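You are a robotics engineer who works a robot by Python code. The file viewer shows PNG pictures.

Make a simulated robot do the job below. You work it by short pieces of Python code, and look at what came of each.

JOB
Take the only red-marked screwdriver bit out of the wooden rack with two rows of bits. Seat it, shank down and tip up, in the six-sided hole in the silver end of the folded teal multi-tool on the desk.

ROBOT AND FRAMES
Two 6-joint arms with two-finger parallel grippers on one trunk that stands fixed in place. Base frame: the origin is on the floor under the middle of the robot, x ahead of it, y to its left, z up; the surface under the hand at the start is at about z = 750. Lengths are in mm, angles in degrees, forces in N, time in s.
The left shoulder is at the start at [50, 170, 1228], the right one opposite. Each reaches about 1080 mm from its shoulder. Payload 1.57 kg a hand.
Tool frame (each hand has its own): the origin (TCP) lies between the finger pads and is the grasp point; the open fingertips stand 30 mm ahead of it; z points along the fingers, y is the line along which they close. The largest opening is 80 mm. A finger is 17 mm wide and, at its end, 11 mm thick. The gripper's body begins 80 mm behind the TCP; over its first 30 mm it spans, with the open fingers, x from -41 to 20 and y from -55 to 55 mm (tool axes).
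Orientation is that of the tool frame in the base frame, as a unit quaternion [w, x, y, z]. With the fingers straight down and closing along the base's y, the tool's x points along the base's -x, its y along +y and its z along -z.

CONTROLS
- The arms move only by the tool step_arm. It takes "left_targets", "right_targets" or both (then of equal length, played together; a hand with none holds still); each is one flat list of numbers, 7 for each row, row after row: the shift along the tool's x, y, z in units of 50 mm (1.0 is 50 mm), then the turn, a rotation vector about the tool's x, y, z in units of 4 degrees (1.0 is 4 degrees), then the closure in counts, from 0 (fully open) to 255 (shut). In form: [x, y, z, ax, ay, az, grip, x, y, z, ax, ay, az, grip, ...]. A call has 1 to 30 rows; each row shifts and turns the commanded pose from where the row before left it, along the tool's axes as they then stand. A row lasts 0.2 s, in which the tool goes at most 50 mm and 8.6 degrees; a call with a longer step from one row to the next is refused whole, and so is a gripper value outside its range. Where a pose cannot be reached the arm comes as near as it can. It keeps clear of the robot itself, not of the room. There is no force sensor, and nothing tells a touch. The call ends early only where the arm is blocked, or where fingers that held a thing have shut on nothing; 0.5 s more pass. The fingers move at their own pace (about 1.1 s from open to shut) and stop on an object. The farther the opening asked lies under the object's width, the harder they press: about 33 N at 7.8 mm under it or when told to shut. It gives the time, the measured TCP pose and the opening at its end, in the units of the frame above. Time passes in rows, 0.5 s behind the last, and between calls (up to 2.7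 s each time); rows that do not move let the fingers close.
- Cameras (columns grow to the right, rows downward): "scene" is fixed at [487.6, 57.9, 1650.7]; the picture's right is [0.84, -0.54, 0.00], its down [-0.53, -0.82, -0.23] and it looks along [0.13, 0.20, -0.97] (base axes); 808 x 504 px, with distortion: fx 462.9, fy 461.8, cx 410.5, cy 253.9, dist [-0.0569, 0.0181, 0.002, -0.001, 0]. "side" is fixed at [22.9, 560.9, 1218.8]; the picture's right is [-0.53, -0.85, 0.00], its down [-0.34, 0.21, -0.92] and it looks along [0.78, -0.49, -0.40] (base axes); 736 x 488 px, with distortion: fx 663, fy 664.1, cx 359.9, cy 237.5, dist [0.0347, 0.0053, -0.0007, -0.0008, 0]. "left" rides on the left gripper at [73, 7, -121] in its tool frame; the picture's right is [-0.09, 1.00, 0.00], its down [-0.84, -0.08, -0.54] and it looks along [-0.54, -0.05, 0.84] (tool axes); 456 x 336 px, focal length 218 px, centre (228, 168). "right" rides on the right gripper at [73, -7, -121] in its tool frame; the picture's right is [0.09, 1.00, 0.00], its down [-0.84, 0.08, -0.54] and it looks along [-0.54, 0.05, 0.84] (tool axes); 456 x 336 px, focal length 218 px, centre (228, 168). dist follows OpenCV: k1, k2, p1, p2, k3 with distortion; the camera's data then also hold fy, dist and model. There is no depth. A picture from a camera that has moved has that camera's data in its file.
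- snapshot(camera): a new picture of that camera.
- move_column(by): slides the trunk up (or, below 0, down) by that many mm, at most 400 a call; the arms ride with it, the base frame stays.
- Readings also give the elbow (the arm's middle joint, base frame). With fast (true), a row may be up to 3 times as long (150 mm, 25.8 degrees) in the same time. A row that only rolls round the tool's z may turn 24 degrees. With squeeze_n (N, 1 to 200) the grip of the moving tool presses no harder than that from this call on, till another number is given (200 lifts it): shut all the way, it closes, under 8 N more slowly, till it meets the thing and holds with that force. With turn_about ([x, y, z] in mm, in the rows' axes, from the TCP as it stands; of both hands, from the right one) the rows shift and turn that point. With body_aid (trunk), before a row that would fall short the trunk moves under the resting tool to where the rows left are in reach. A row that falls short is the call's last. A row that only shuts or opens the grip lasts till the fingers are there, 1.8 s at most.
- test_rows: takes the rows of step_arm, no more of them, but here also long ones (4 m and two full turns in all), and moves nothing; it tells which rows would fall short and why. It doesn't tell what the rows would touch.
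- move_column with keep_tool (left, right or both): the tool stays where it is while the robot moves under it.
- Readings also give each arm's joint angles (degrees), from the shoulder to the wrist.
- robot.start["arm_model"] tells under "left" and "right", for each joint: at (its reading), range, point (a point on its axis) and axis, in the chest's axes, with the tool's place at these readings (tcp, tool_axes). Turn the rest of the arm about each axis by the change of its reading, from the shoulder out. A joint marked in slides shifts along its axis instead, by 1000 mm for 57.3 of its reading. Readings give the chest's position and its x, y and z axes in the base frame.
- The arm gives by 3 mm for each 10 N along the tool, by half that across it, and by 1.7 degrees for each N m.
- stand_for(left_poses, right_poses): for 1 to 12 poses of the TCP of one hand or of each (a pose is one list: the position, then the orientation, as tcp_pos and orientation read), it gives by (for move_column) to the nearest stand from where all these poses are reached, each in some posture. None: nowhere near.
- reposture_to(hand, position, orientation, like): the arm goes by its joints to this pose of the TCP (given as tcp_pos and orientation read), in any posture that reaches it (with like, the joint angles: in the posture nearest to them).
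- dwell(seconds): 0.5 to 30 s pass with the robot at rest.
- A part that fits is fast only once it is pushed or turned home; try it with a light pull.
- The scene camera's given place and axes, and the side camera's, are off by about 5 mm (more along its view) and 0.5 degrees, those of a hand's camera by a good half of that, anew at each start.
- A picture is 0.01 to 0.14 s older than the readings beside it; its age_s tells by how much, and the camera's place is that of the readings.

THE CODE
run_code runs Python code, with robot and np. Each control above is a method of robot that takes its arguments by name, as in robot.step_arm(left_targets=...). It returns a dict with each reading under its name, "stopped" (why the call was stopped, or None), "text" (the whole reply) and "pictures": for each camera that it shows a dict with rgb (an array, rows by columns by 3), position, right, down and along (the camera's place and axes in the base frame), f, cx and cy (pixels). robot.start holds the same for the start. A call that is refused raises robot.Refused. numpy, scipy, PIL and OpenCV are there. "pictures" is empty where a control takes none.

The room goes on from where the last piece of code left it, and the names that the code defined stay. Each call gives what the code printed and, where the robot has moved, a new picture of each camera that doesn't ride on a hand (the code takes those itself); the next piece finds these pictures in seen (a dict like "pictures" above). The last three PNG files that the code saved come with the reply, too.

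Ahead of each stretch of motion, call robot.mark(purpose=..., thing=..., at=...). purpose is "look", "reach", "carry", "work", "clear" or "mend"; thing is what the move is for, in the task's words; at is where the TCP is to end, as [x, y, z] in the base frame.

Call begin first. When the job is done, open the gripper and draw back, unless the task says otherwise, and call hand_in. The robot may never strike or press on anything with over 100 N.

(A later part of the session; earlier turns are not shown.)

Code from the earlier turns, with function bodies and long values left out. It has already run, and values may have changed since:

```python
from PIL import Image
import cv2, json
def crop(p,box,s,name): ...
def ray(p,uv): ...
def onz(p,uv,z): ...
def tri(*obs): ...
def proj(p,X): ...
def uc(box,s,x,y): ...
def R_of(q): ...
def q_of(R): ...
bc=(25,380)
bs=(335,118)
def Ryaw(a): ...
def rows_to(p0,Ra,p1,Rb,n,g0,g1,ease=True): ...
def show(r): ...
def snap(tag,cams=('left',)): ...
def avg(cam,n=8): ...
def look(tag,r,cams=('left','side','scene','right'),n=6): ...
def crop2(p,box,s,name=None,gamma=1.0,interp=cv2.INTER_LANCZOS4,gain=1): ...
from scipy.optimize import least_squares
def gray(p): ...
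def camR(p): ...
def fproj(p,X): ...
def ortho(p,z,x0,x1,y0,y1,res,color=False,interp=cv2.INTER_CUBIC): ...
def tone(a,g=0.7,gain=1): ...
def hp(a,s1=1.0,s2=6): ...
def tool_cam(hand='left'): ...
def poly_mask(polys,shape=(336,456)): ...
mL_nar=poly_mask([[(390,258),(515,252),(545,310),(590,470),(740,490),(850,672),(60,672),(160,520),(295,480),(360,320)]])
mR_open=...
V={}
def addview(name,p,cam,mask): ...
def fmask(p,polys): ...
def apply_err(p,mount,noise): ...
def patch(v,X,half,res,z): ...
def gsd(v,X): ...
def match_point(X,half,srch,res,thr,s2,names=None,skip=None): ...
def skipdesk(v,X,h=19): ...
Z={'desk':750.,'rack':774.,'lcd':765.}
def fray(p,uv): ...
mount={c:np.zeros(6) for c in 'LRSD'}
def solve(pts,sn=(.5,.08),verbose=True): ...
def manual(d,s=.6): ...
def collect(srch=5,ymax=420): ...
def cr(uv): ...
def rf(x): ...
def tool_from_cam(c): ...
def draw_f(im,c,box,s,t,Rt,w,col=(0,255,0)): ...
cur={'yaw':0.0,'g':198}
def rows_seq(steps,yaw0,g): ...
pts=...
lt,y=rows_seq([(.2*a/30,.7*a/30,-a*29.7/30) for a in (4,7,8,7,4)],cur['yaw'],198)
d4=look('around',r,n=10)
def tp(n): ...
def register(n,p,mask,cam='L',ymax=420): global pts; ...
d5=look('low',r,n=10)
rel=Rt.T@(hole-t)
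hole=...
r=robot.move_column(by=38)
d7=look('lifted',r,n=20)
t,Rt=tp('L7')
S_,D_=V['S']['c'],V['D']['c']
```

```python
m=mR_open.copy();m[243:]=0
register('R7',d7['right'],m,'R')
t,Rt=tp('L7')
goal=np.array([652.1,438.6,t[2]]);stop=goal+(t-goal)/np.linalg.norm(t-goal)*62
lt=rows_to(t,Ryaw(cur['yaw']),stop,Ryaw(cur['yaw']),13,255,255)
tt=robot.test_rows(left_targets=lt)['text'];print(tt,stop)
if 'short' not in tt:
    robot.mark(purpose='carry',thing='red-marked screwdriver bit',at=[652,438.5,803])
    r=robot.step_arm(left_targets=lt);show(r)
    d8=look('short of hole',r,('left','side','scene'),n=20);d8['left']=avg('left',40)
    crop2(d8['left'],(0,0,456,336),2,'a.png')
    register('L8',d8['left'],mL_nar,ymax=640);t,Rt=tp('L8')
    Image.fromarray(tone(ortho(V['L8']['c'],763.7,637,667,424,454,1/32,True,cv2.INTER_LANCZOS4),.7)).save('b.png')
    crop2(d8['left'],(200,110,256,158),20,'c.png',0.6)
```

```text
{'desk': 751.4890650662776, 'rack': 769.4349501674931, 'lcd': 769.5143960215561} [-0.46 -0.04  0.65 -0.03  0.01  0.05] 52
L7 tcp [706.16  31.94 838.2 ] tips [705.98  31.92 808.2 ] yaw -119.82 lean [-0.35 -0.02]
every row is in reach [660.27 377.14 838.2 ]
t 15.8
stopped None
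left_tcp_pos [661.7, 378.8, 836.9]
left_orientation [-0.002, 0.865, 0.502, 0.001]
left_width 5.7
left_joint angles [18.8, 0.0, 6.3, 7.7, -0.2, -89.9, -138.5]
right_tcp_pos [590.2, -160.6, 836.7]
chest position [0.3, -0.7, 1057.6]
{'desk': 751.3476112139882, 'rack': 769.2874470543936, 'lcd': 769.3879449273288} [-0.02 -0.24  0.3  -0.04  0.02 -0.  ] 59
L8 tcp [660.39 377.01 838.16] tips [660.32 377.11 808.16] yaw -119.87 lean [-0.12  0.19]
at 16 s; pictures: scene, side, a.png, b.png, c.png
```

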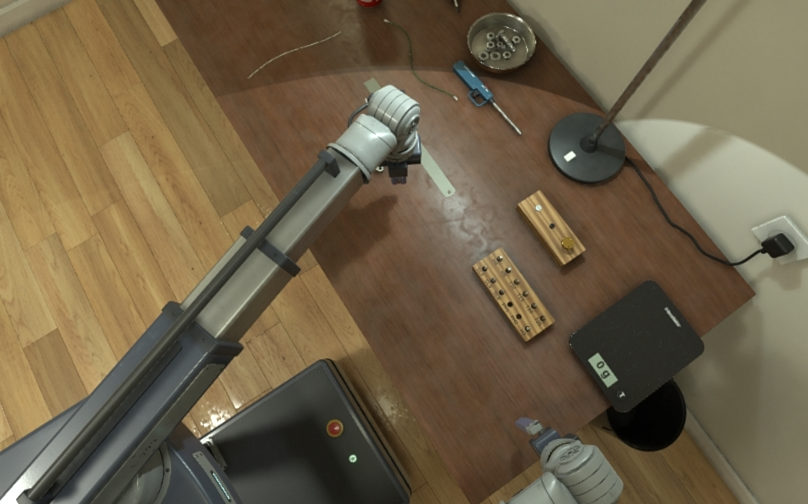

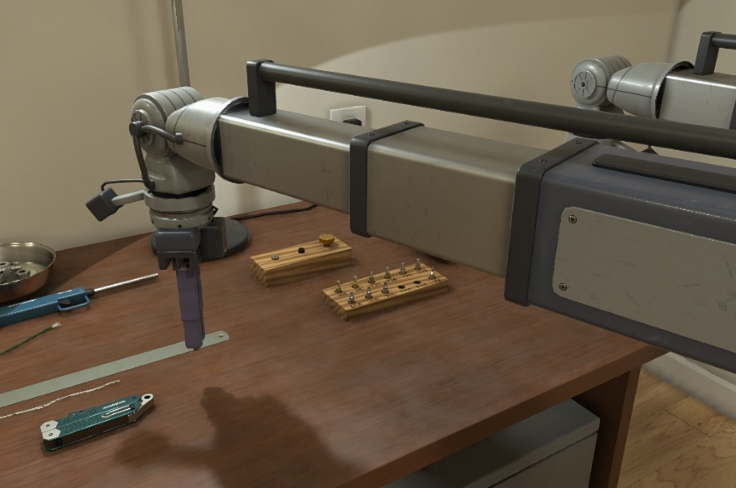

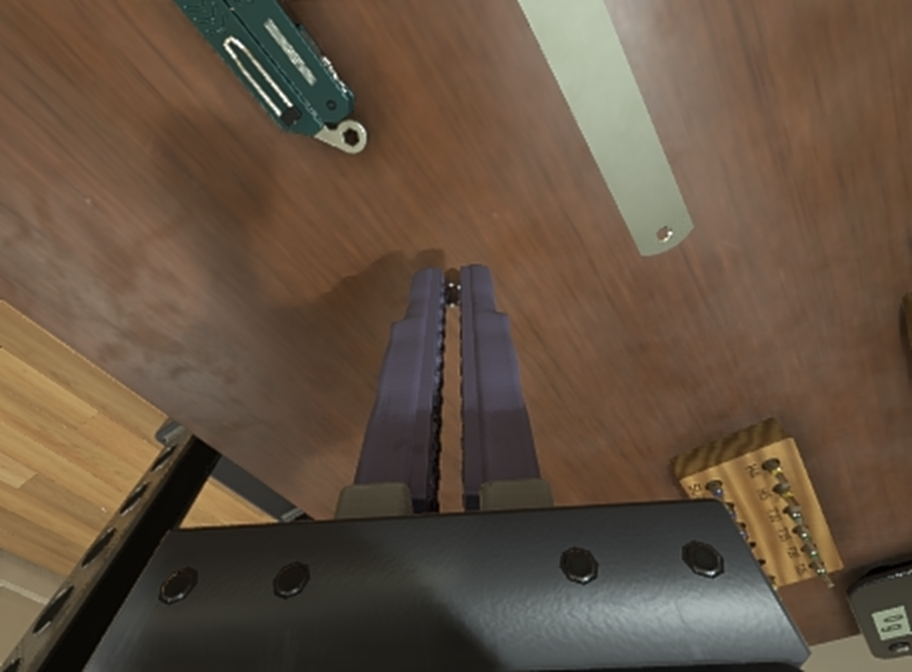

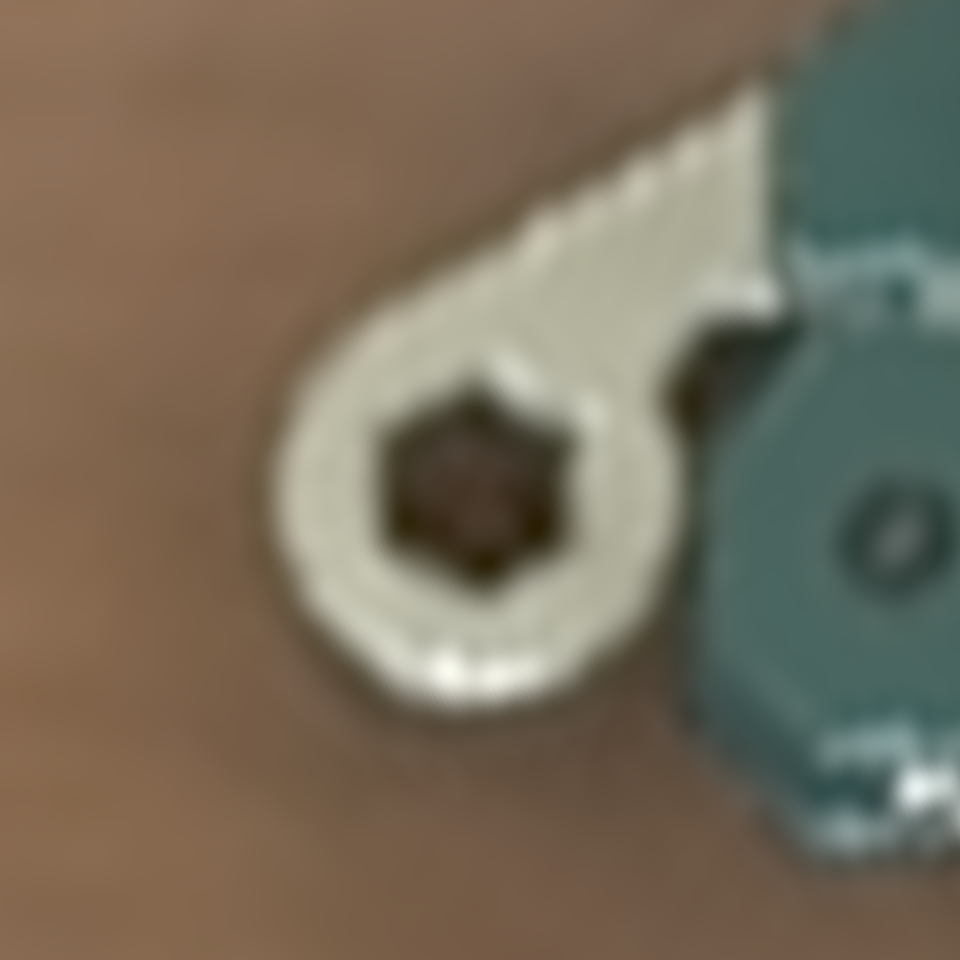

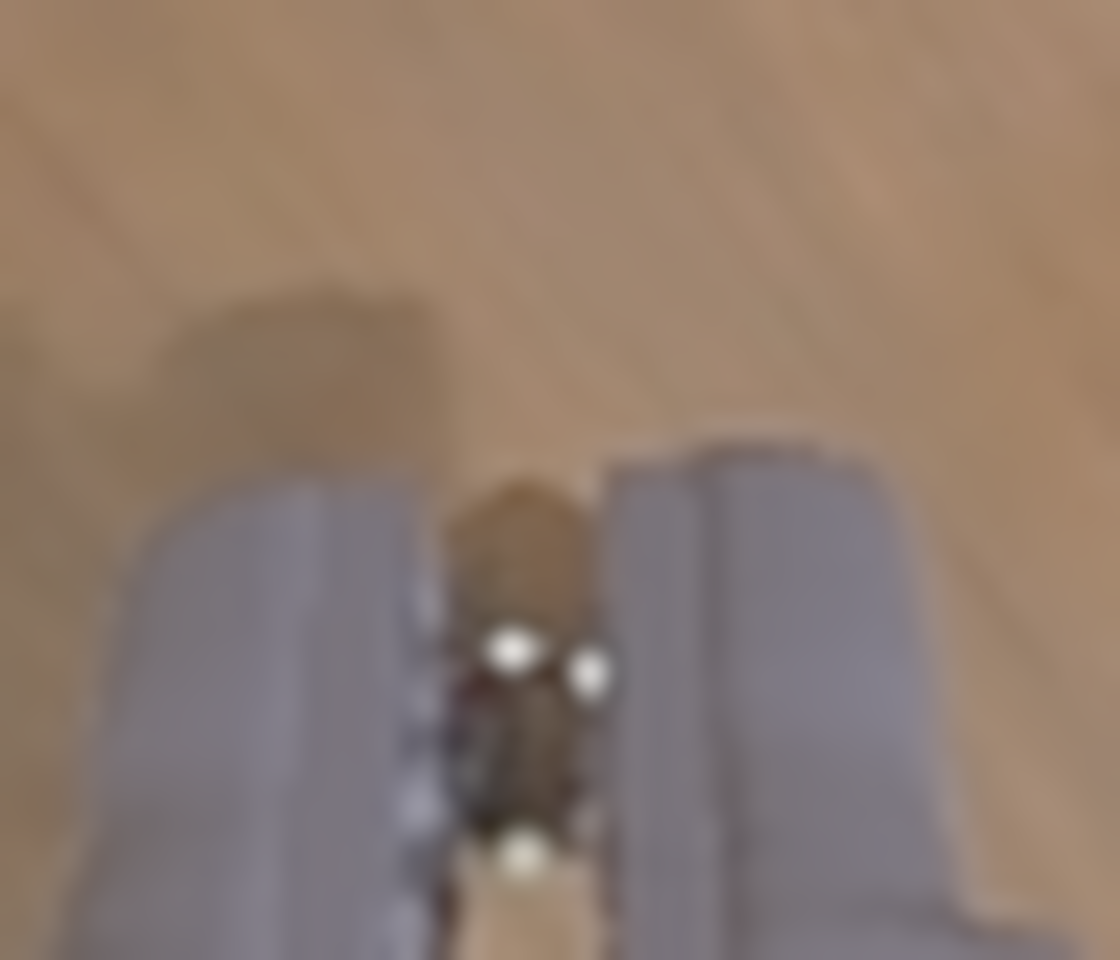

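```python
from scipy.special import erf
def fit_hex(c,z,x0,rad=5.2,mask=None,ang=None):
    u=fproj(c,np.array([x0[0],x0[1],z]))[0];g=gray(c)
    U,Vv=np.meshgrid(np.arange(int(u[0])-12,int(u[0])+13),np.arange(int(u[1])-12,int(u[1])+13));uv=np.c_[U.ravel(),Vv.ravel()]
    d=fray(c,uv)@camR(c).T;W=c['position']+d*((z-c['position'][2])/d[:,2])[:,None]
    k=np.linalg.norm(W[:,:2]-x0[:2],axis=1)<rad
    if mask is not None: k&=mask(uv)
    W=W[k,:2];I=g[uv[k,1],uv[k,0]]
    def f(x):
        m=np.ones(len(W));a0=x[2] if ang is None else ang
        for i in range(6):
            a=np.radians(a0+30+60*i);m*=.5+.5*erf((x[3]/2-(W-x[:2])@[np.cos(a),np.sin(a)])/x[4])
        return np.r_[x[5]+(x[6]-x[5])*m-I,x[2]*1e-3]
    s=least_squares(f,[x0[0],x0[1],0,6.3,.5,160,30],loss='soft_l1',f_scale=8);return s.x,np.std(s.fun)
c8=V['L8']['c']
h8,e=fit_hex(c8,763.5,np.array([652.2,438.9]));print(h8,e)
Dc=dict(V['D']['c']);Dc['fl']=d8['side']['fl']
hD,e=fit_hex(Dc,763.5,np.array([652.2,438.9]));print(hD,e)
hS,e=fit_hex(V['S']['c'],763.5,np.array([652.2,438.9]),5,ang=0);print(hS,e)
print(tri(*[(c,fproj(c,np.array([h[0],h[1],763.5]))[0]) for c,h in((c8,h8),(Dc,hD),(V['S']['c'],hS))]))
Image.fromarray(tone(ortho(c8,766,622,672,428,510,1/16,True,cv2.INTER_LANCZOS4),.7)).save('a.png')
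def bit_pts(b,zb,ztop=25.5,R=3.667):
    a=np.radians(np.arange(7)*60);ring=lambda z:np.c_[b[0]+R*np.cos(a),b[1]+R*np.sin(a),np.full(7,z)]
    return [ring(zb),ring(ztop),np.array([[b[0],b[1],zb],[b[0],b[1],zb-25]])]
def overlay(c,box,s,polys,g=.6,cols=None,gain=1):
    im=crop2(c,box,s,None,g,gain=gain)
    for i,Q in enumerate(polys):
        u=(fproj(c,Q)-box[:2]+.5)*s;cv2.polylines(im,[u.round().astype(np.int32)],False,cols[i] if cols else (0,255,0),1)
    return im
t7,R7=tp('L7');t8,R8=tp('L8')
B=bit_pts([0,0],39)
a=overlay(c8,(216,128,238,158),26,[t8+q@R8.T for q in B]);b=overlay(V['R7']['c'],(380,240,410,270),26,[t7+q@R7.T for q in B])
Image.fromarray(np.hstack([a,b])).save('b.png')
Image.fromarray(overlay(Dc,(180,330,212,358),30,[t8+q@R8.T for q in B])).save('c.png')
```

```text
[652.28 438.86   1.23   6.25   0.56 159.8   28.24] 8.739248149129057
[651.55 439.02   8.81   6.14   1.13 203.79  12.76] 11.484126210564032
[652.08 438.91  -0.     5.6    1.93 169.46  13.16] 6.198813894688091
(array([652.14, 438.94, 763.13]), [0.09, 0.06, 0.12])
L7 tcp [706.22  31.93 838.17] tips [706.04  31.92 808.17] yaw -119.83 lean [-0.35 -0.02]
L8 tcp [660.39 377.01 838.16] tips [660.32 377.11 808.16] yaw -119.87 lean [-0.12  0.19]
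at 16 s; pictures: a.png, b.png, c.png
```

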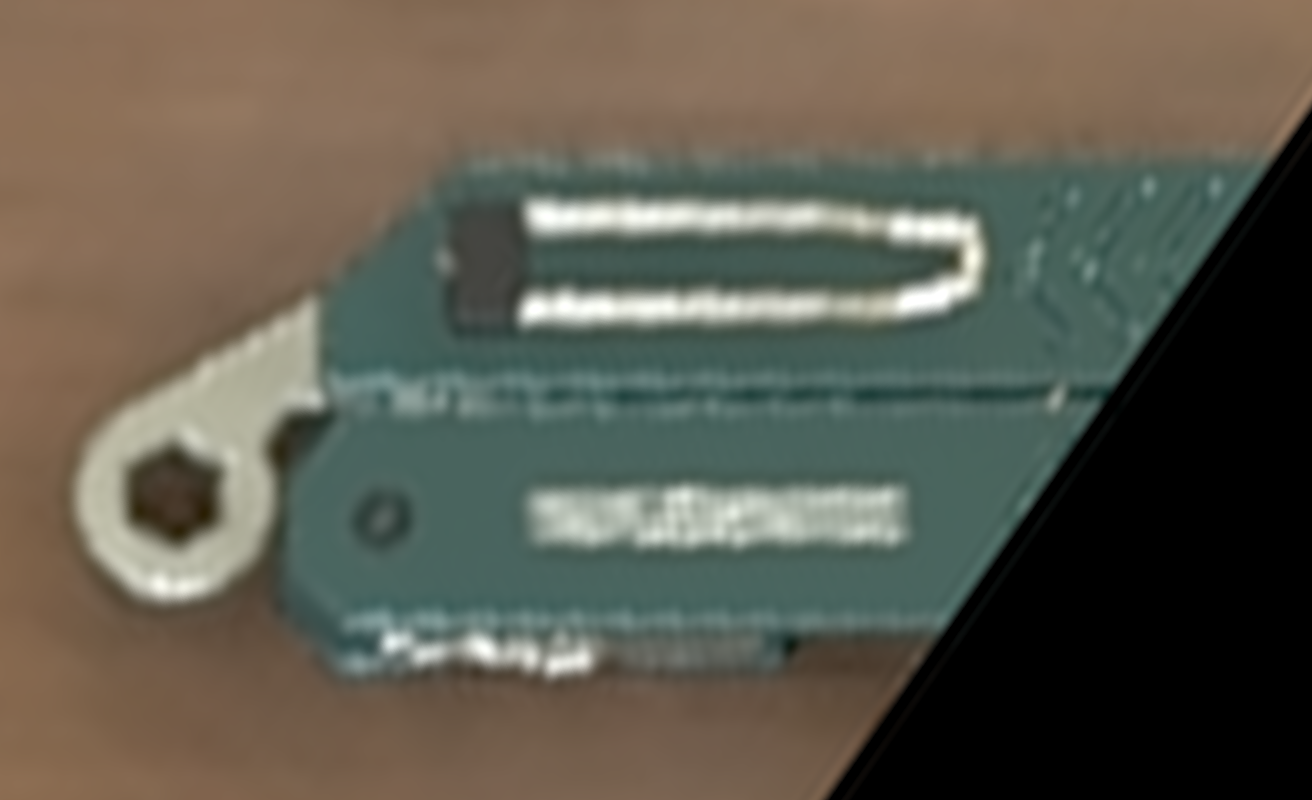

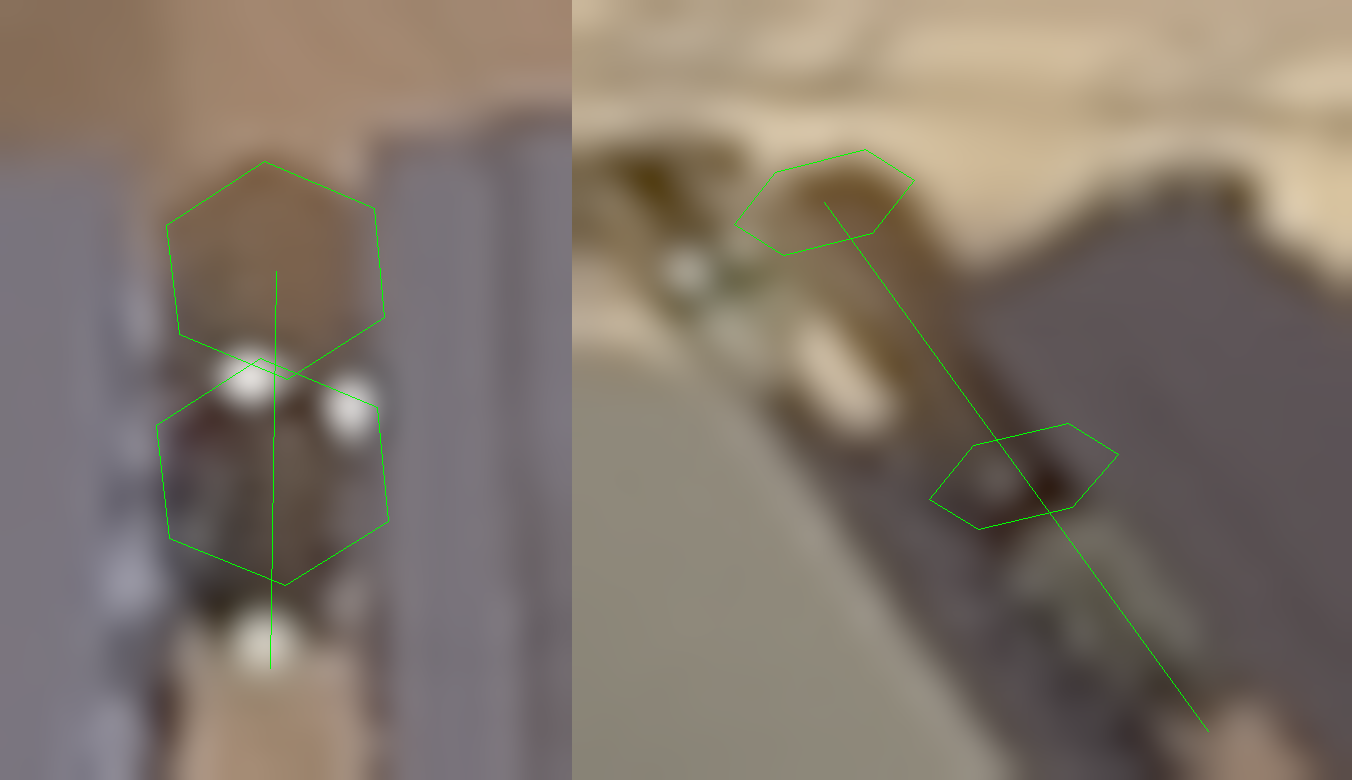

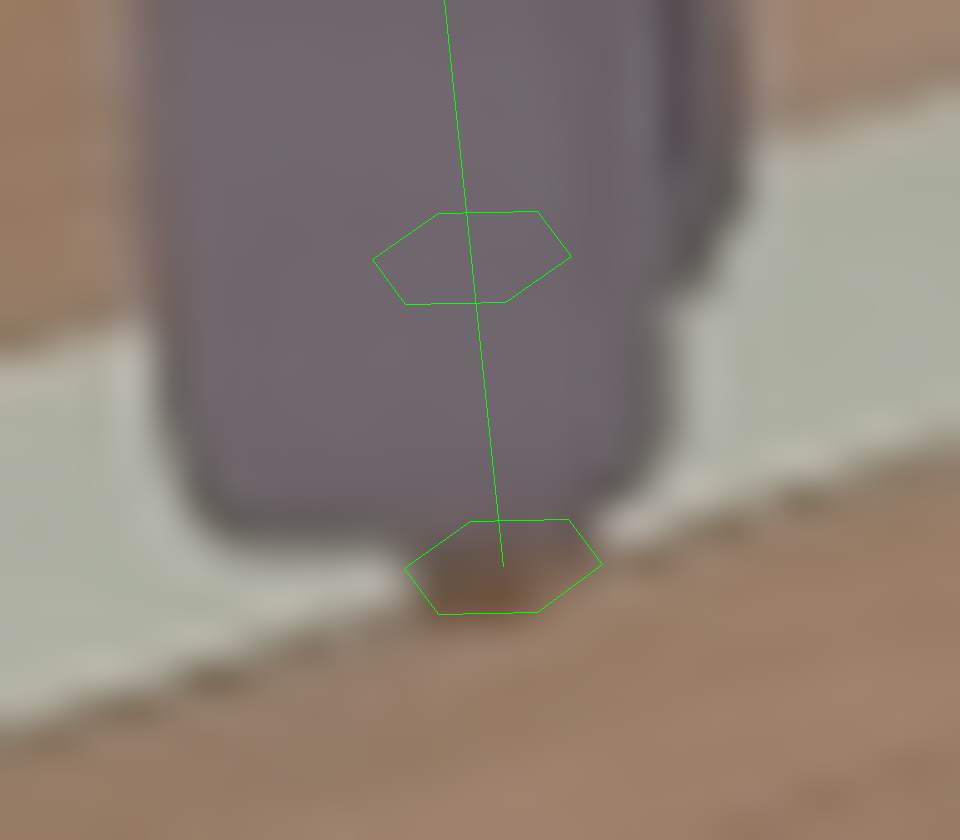

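```python
print('rivet',tri((c8,fproj(c8,np.array([622+520/16,428+383/16,766]))[0]),(V['D']['c'],uc(bc,8,875,143))))
print('clip block',tri((c8,fproj(c8,np.array([622+265/16,428+487/16,766]))[0]),(V['D']['c'],uc(bc,8,852,210))))
bitT=np.array([.35,-.2,39.3]);H=np.array([652.14,438.92,763.13])
b=t8+R8@bitT;dv=H-b;print(b,dv)
lt=rows_to([0,0,0],Ryaw(cur['yaw']),[dv[0],dv[1],0],Ryaw(cur['yaw']+.4),6,255,255)
robot.mark(purpose='carry',thing='red-marked screwdriver bit',at=[652,438.7,803])
r=robot.step_arm(left_targets=lt);show(r);cur['yaw']+=.4
d9=look('above hole',r,('left','side'),n=20)
r=robot.move_column(by=float(dv[2]+2.2));show(r)
d10=look('at mouth',r,('left','side','scene'),n=20);d10['left']=avg('left',40)
register('L9',d9['left'],mL_nar,ymax=640);register('L10',d10['left'],mL_nar,ymax=640)
for n in('L9','L10'):
    t,Rt=tp(n);print(' bit',t+Rt@bitT)
c8=V['L8']['c'];c9=V['L9']['c'];c10=V['L10']['c']
h8,e=fit_hex(c8,763.1,H);print(h8,e)
h9,e=fit_hex(c9,763.1,H);print(h9,e)
Dc=dict(V['D']['c']);Dc['fl']=d8['side']['fl'];hD,e=fit_hex(Dc,763.1,H,ang=.4);print(hD,e)
H,e=tri(*[(c,fproj(c,np.array([h[0],h[1],763.1]))[0]) for c,h in((c8,h8),(Dc,hD),(c9,h9))]);print('hole',H,e)
def hexw(H,af=6.5,a0=.4):
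    a=np.radians(a0+np.arange(7)*60);return H+np.c_[np.cos(a),np.sin(a),np.zeros(7)]*af/np.sqrt(3)
def views_at(n,d):
    c=V[n]['c'];t,Rt=tool_from_cam(c);B=[t+q@Rt.T for q in bit_pts(bitT,bitT[2])]+[hexw(H)];cols=[(0,255,0)]*3+[(255,0,255)]
    Dc=dict(V['D']['c']);Dc['fl']=d['side']['fl']
    Image.fromarray(np.hstack([overlay(c,(212,120,242,158),22,[]),overlay(c,(212,120,242,158),22,B,cols=cols)])).save('a.png')
    Image.fromarray(np.hstack([overlay(Dc,(128,378,164,416),18,[]),overlay(Dc,(128,378,164,416),18,B,cols=cols)])).save('b.png')
views_at('L10',d10)
Image.fromarray(tone(ortho(c9,763.1,637,667,424,454,1/24,True,cv2.INTER_LANCZOS4),.7)).save('c.png')
```

```text
rivet (array([654.43, 451.83, 765.82]), [0.13, 0.13])
clip block (array([639.12, 458.38, 767.56]), [0.12, 0.12])
[660.3  377.55 798.86] [ -8.16  61.37 -35.73]
t 17.4
stopped None
left_tcp_pos [653.8, 439.0, 837.3]
left_orientation [-0.001, 0.862, 0.507, 0.0]
left_width 5.7
left_joint angles [24.0, 0.0, 6.8, 8.1, -0.1, -90.0, -143.3]
right_tcp_pos [590.2, -160.5, 836.7]
chest position [2.2, 0.6, 1058.2]
t 18.4
stopped None
left_tcp_pos [653.2, 440.0, 803.9]
left_orientation [-0.001, 0.863, 0.506, 0.0]
left_width 5.7
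left_joint angles [24.0, 0.0, 6.8, 8.1, -0.1, -90.0, -143.3]
right_tcp_pos [590.5, -160.3, 804.6]
chest position [-0.3, 0.7, 1024.9]
{'desk': 750.9360169008393, 'rack': 768.9091156559234, 'lcd': 769.0019846937341} [ 0.15 -0.74  0.41  0.01 -0.01  0.05] 80
{'desk': 750.8156202494584, 'rack': 768.787324124026, 'lcd': 768.8972505394636} [ 0.36 -0.14  0.54 -0.04  0.01 -0.05] 68
L9 tcp [652.59 438.85 837.84] tips [652.49 438.87 807.84] yaw -119.34 lean [-0.18  0.04]
 bit [652.46 439.28 798.54]
L10 tcp [652.55 439.06 804.29] tips [652.47 439.1  774.29] yaw -119.35 lean [-0.15  0.08]
 bit [652.44 439.52 764.99]
[652.05 439.51   1.18   6.28   0.58 161.89  28.15] 8.676749850179952
[651.9  439.79   0.24   6.24   0.83 220.46  18.17] 13.44617879230551
[651.07 439.65  -0.     6.11   1.21 200.45   9.2 ] 12.296019758049352
hole [651.83 439.54 762.52] [0.07, 0.05, 0.1]
at 18 s; pictures: scene, side, a.png, b.png, c.png
```

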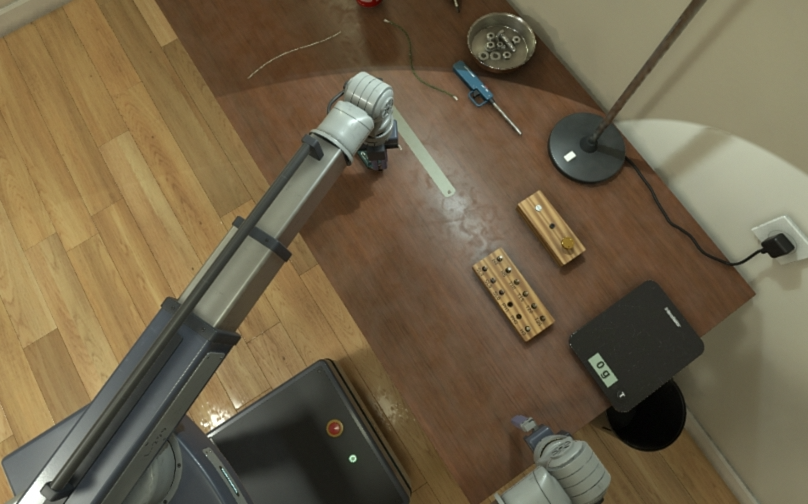

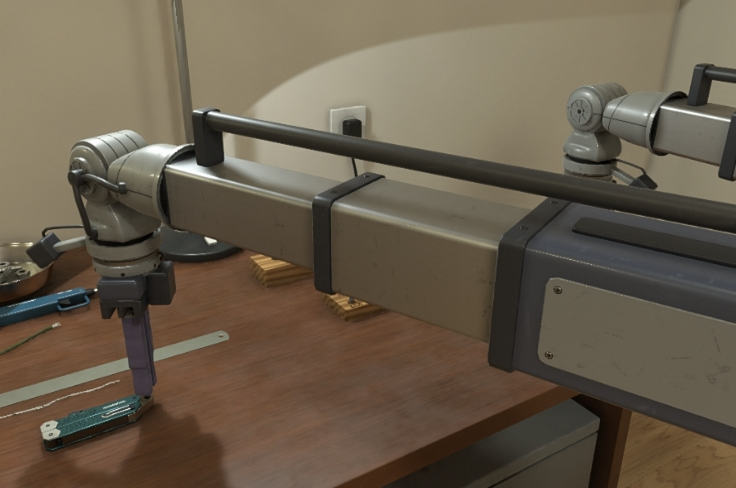

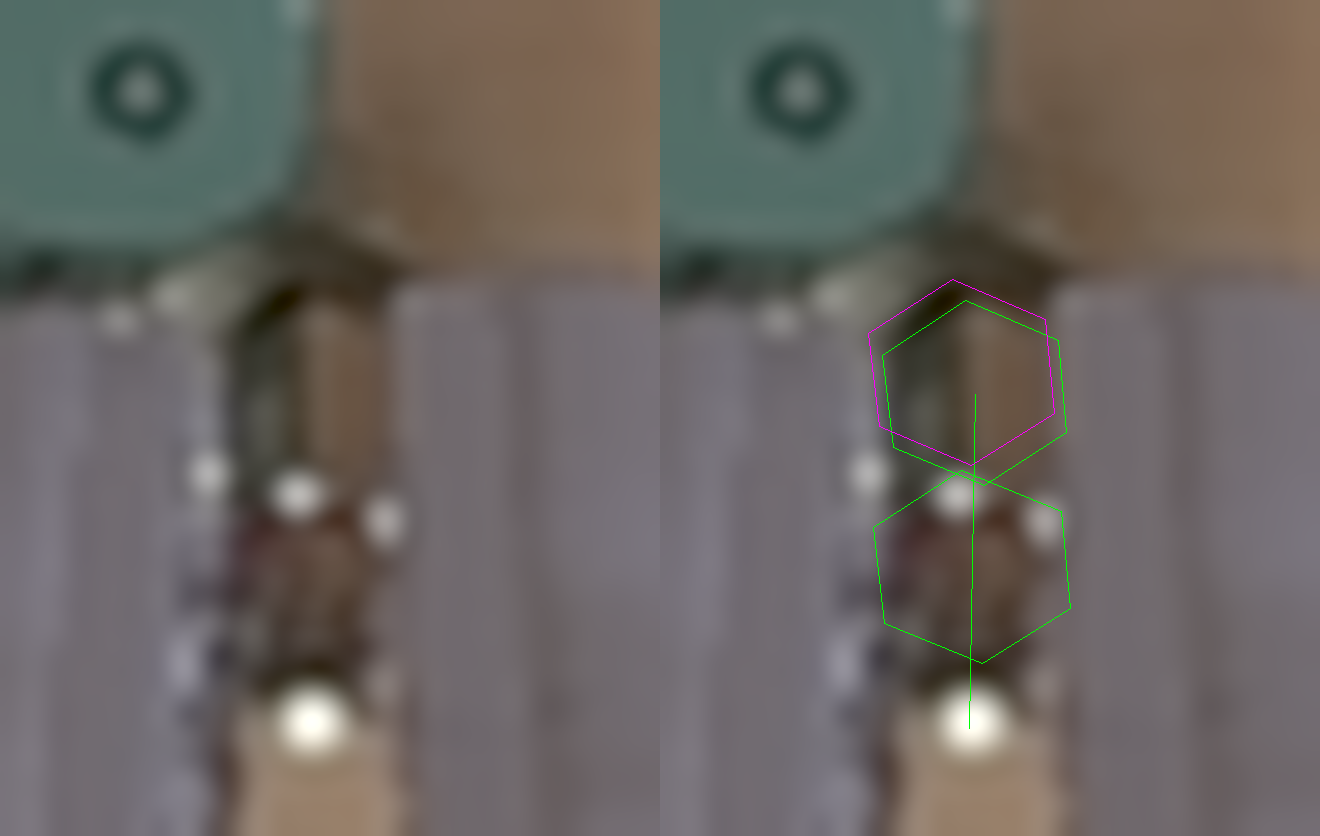

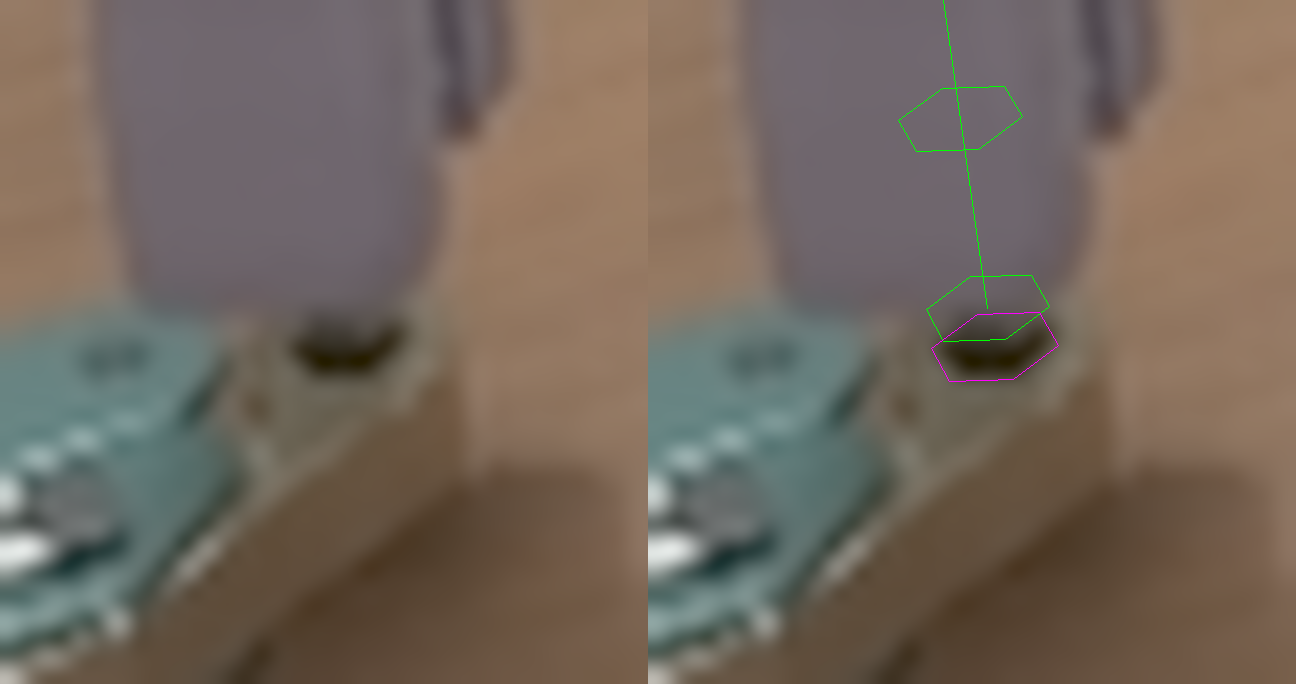

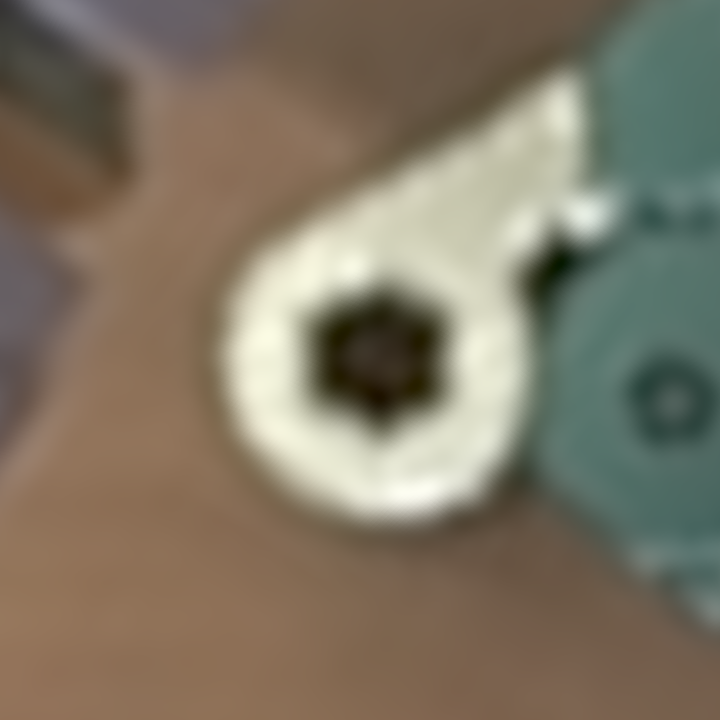

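```python
def fit_ring(c,z,x0,rad=3.0):
    u=fproj(c,np.array([x0[0],x0[1],z]))[0];g=gray(c)
    U,Vv=np.meshgrid(np.arange(int(u[0])-12,int(u[0])+13),np.arange(int(u[1])-12,int(u[1])+13));uv=np.c_[U.ravel(),Vv.ravel()]
    d=fray(c,uv)@camR(c).T;W=c['position']+d*((z-c['position'][2])/d[:,2])[:,None]
    k=np.linalg.norm(W[:,:2]-x0[:2],axis=1)<rad;W=W[k,:2];I=g[uv[k,1],uv[k,0]]
    f=lambda x:x[4]-x[5]*np.exp(-((np.linalg.norm(W-x[:2],axis=1)-x[2])/x[3])**2)-I
    s=least_squares(f,[x0[0],x0[1],1.4,.5,60,25]);return np.r_[s.x[:2],z]
rv0=np.array([654.2,452.4])
rs={n:fit_ring(V[n]['c'],765.2,rv0) for n in('L8','L9','L10')};print(rs)
RV,e=tri(*[(V[n]['c'],fproj(V[n]['c'],rs[n])[0]) for n in rs]);print(RV,e)
def nudge(dx,dy,dyaw=0,n=2):
    lt,y=rows_seq([(dx/n,dy/n,dyaw/n)]*n,cur['yaw'],cur['g']);r=robot.step_arm(left_targets=lt);cur['yaw']=y;return r
def measure(n,r):
    global H
    d=look(n,r,('left','side'),n=24);register(n,d['left'],mL_nar,ymax=640)
    t,Rt=tp(n);Dc=dict(V['D']['c']);Dc['fl']=d8['side']['fl']
    H,e=tri(*[(c,fproj(c,np.r_[fit_hex(c,H[2],H,ang=.4)[0][:2],H[2]])[0]) for c in(V['L8']['c'],Dc,V['L9']['c'])])
    print('hole',H,'bit-hole',t+Rt@bitT-H)
    print('rivet',{k:fit_ring(V[k]['c'],H[2]+2.7,H+[2.35,12.9,0])-H for k in('L8','L9',n)})
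    views_at(n,d);return d
r=nudge(-.55,0.05);show(r)
d11=measure('L11',r)
```

```text
{'L8': array([654.11, 452.62, 765.2 ]), 'L9': array([654.24, 452.6 , 765.2 ]), 'L10': array([654.05, 452.46, 765.2 ])}
[654.21 452.61 765.54] [0.03, 0.11, 0.09]
t 19.0
stopped None
left_tcp_pos [652.0, 440.1, 803.9]
left_orientation [-0.001, 0.863, 0.506, 0.0]
left_width 5.7
left_joint angles [24.1, 0.0, 6.8, 8.1, -0.2, -90.0, -143.3]
right_tcp_pos [590.5, -160.3, 804.6]
chest position [-0.2, 0.7, 1024.9]
{'desk': 750.8630842631223, 'rack': 768.8271491127775, 'lcd': 768.9364476848397} [-0.08  0.28  0.03 -0.02  0.01  0.07] 68
L11 tcp [651.56 438.9  804.29] tips [651.47 438.95 774.29] yaw -119.36 lean [-0.17  0.09]
hole [651.86 439.48 762.59] bit-hole [-0.42 -0.11  2.41]
rivet {'L8': array([ 2.28, 13.08,  2.7 ]), 'L9': array([ 2.41, 13.07,  2.7 ]), 'L11': array([ 2.23, 12.93,  2.7 ])}
at 19 s; pictures: scene, side, a.png, b.png
```

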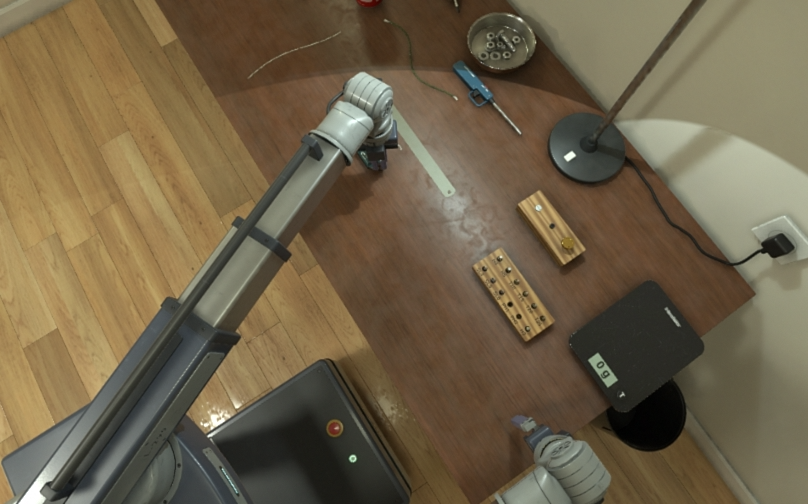

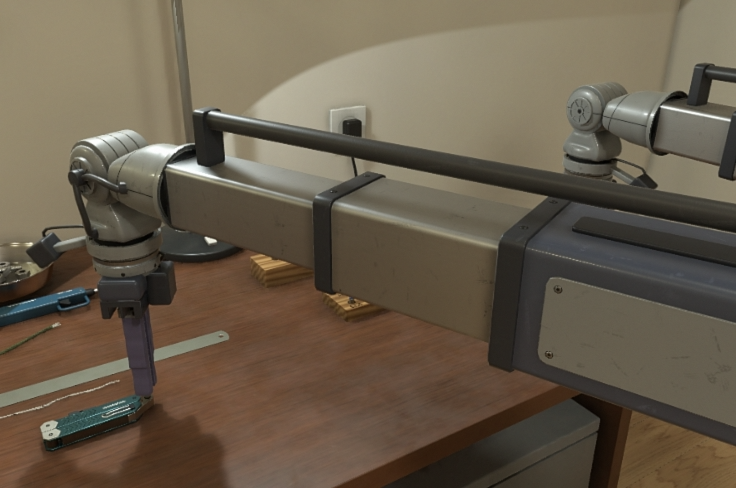

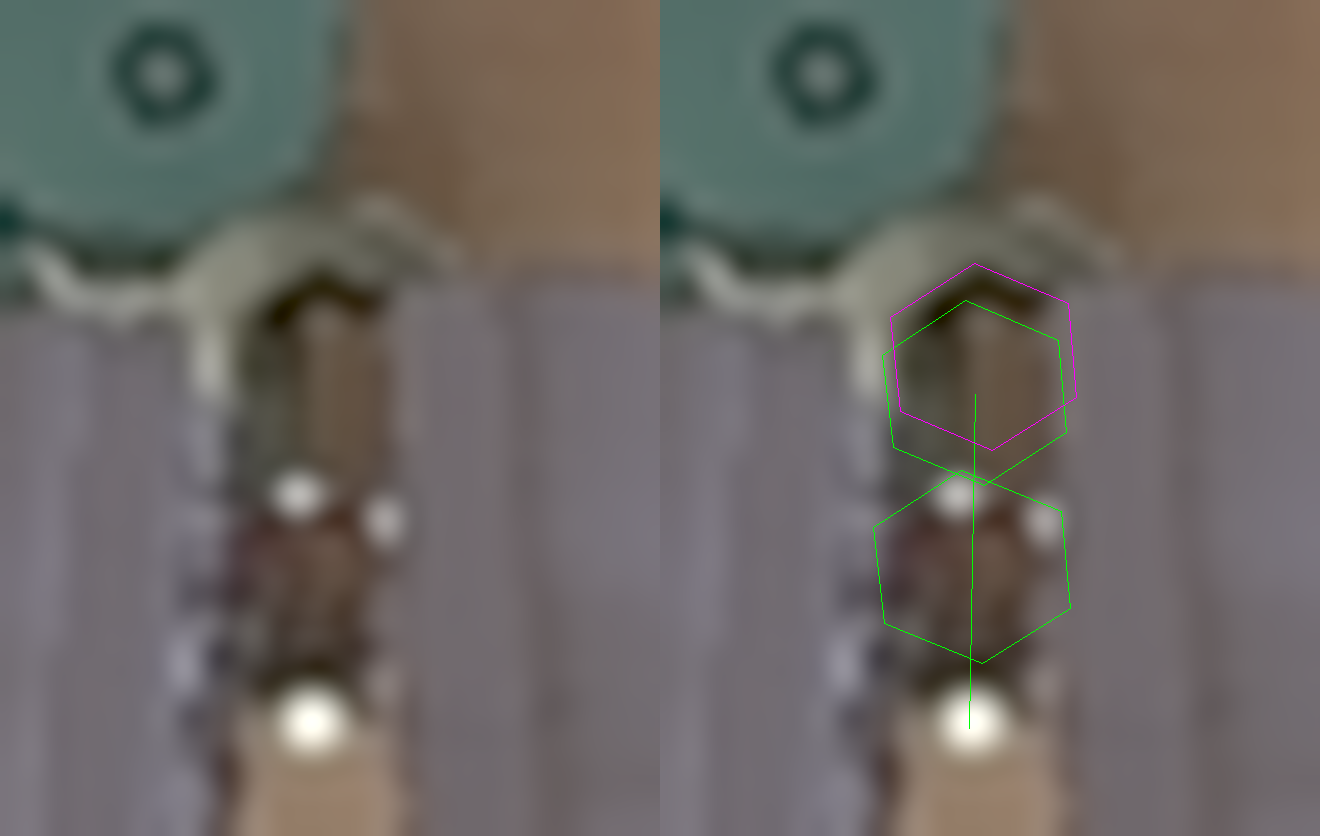

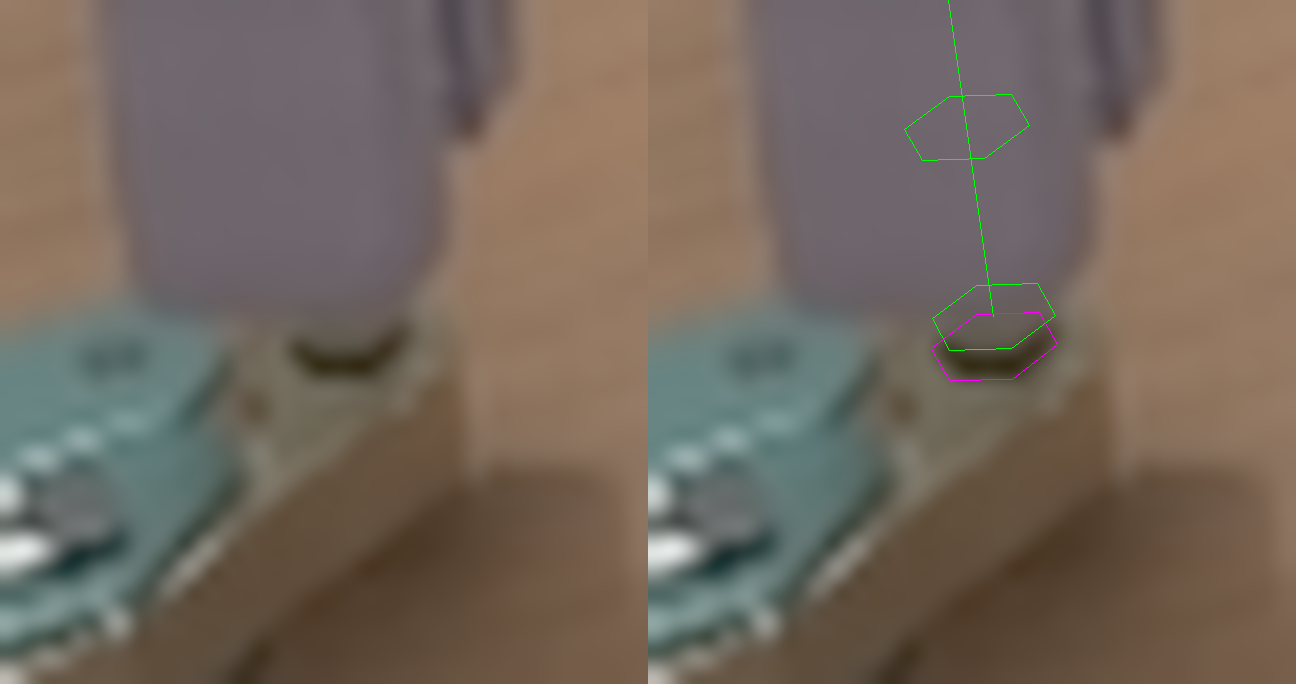

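```python
robot.mark(purpose='work',thing='red-marked bit into the six-sided hole of the multi-tool',at=[652,440,795])
r=robot.move_column(by=-4.5);show(r)
d12=measure('L12',r)
```

```text
t 19.6
stopped None
left_tcp_pos [652.1, 439.6, 799.2]
left_orientation [-0.001, 0.863, 0.506, 0.0]
left_width 5.7
left_joint angles [24.1, 0.0, 6.8, 8.1, -0.1, -90.0, -143.3]
right_tcp_pos [590.1, -160.6, 798.9]
chest position [-0.2, -0.4, 1019.7]
{'desk': 750.855846921859, 'rack': 768.819995269949, 'lcd': 768.9267865264864} [0.01 0.09 0.3  0.03 0.07 0.02] 65
L12 tcp [651.94 439.27 799.79] tips [651.85 439.31 769.79] yaw -119.35 lean [-0.17  0.07]
hole [651.87 439.46 762.58] bit-hole [-0.05  0.26 -2.09]
rivet {'L8': array([ 2.28, 13.08,  2.7 ]), 'L9': array([ 2.4 , 13.07,  2.7 ]), 'L12': array([ 2.14, 12.94,  2.7 ])}
at 20 s; pictures: scene, side, a.png, b.png
```

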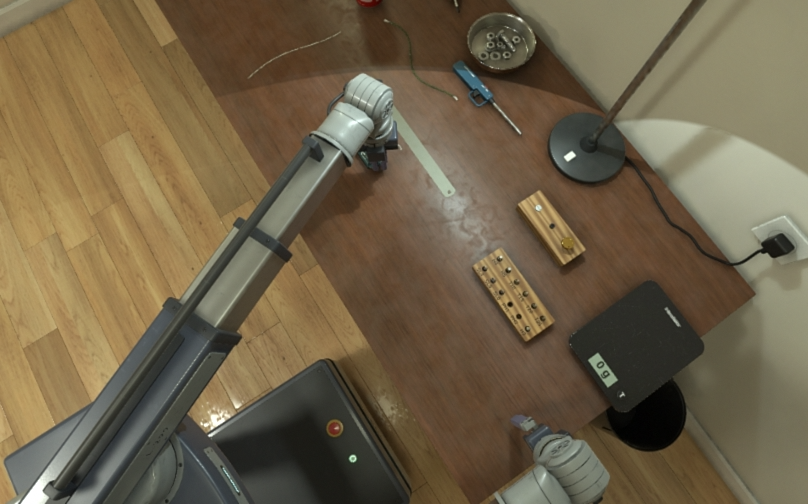

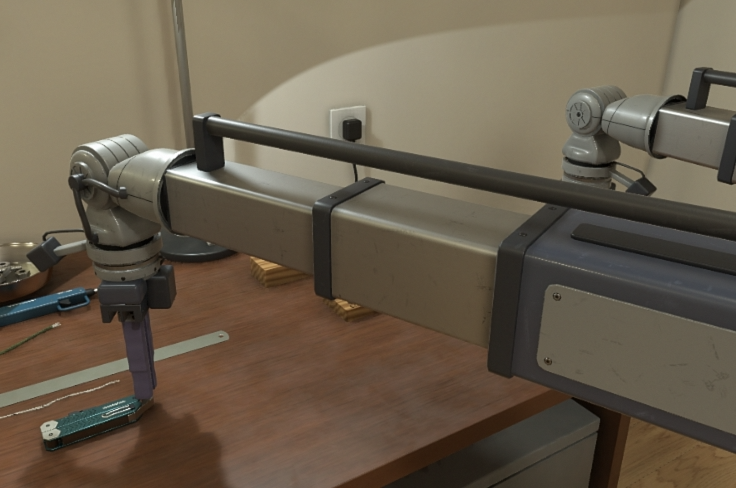

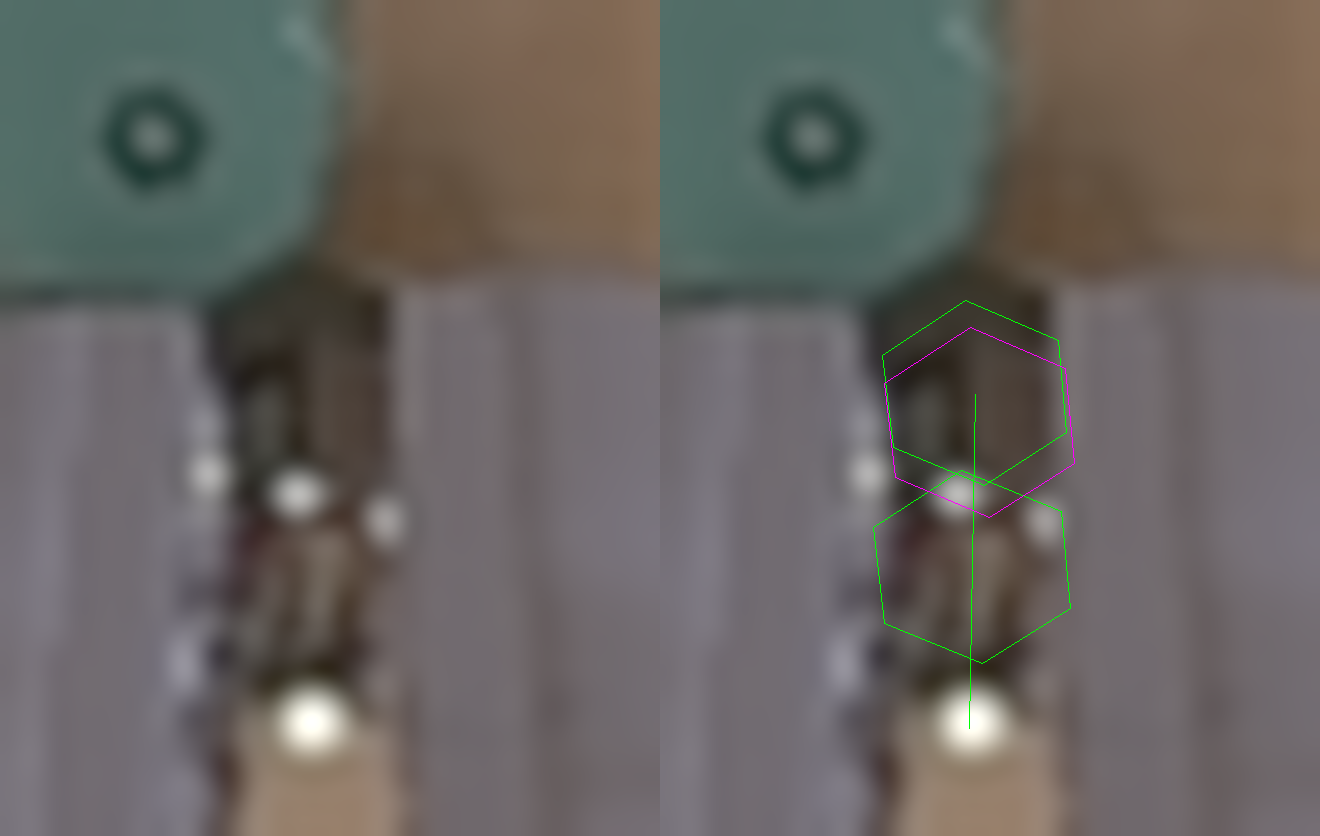

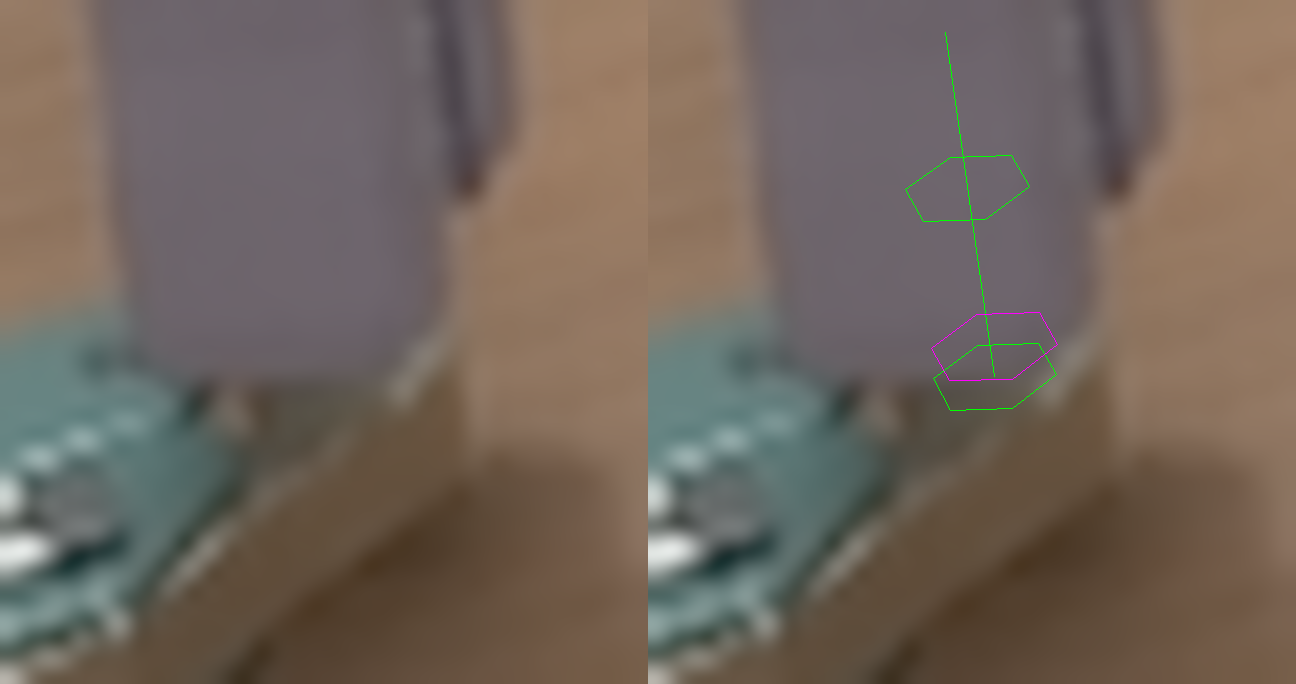

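```python
r=robot.move_column(by=-4.3);show(r)
d13=measure('L13',r)
def tipuv(p,u0=(225.7,152.3),R=3):
    g=gray(p);x,y=int(round(u0[0])),int(round(u0[1]));a=g[y-R:y+R+1,x-R:x+R+1];a=np.maximum(a-.6*a.max(),0);Y,X=np.mgrid[y-R:y+R+1,x-R:x+R+1];return np.array([(a*X).sum(),(a*Y).sum()])/a.sum()
print([tipuv(d['left']) for d in(d10,d11,d12,d13)])
```

```text
t 20.4
stopped None
left_tcp_pos [653.2, 439.7, 795.2]
left_orientation [-0.001, 0.863, 0.506, 0.0]
left_width 5.7
left_joint angles [24.0, 0.0, 6.8, 8.1, -0.2, -90.0, -143.3]
right_tcp_pos [589.8, -160.7, 794.6]
chest position [-1.0, 0.0, 1016.7]
{'desk': 750.8917228658355, 'rack': 768.8487787552696, 'lcd': 768.9634311340021} [-0.13  0.76  0.6  -0.   -0.03 -0.03] 61
L13 tcp [651.6  438.64 795.75] tips [651.52 438.71 765.75] yaw -119.34 lean [-0.16  0.13]
hole [651.88 439.35 762.61] bit-hole [-0.39 -0.21 -6.16]
rivet {'L8': array([ 2.28, 13.07,  2.7 ]), 'L9': array([ 2.4 , 13.06,  2.7 ]), 'L13': array([ 2.04, 12.66,  2.7 ])}
[array([225.6 , 152.42]), array([225.6 , 152.42]), array([225.6 , 152.43]), array([225.6 , 152.42])]
at 20 s; pictures: scene, side, a.png, b.png
```

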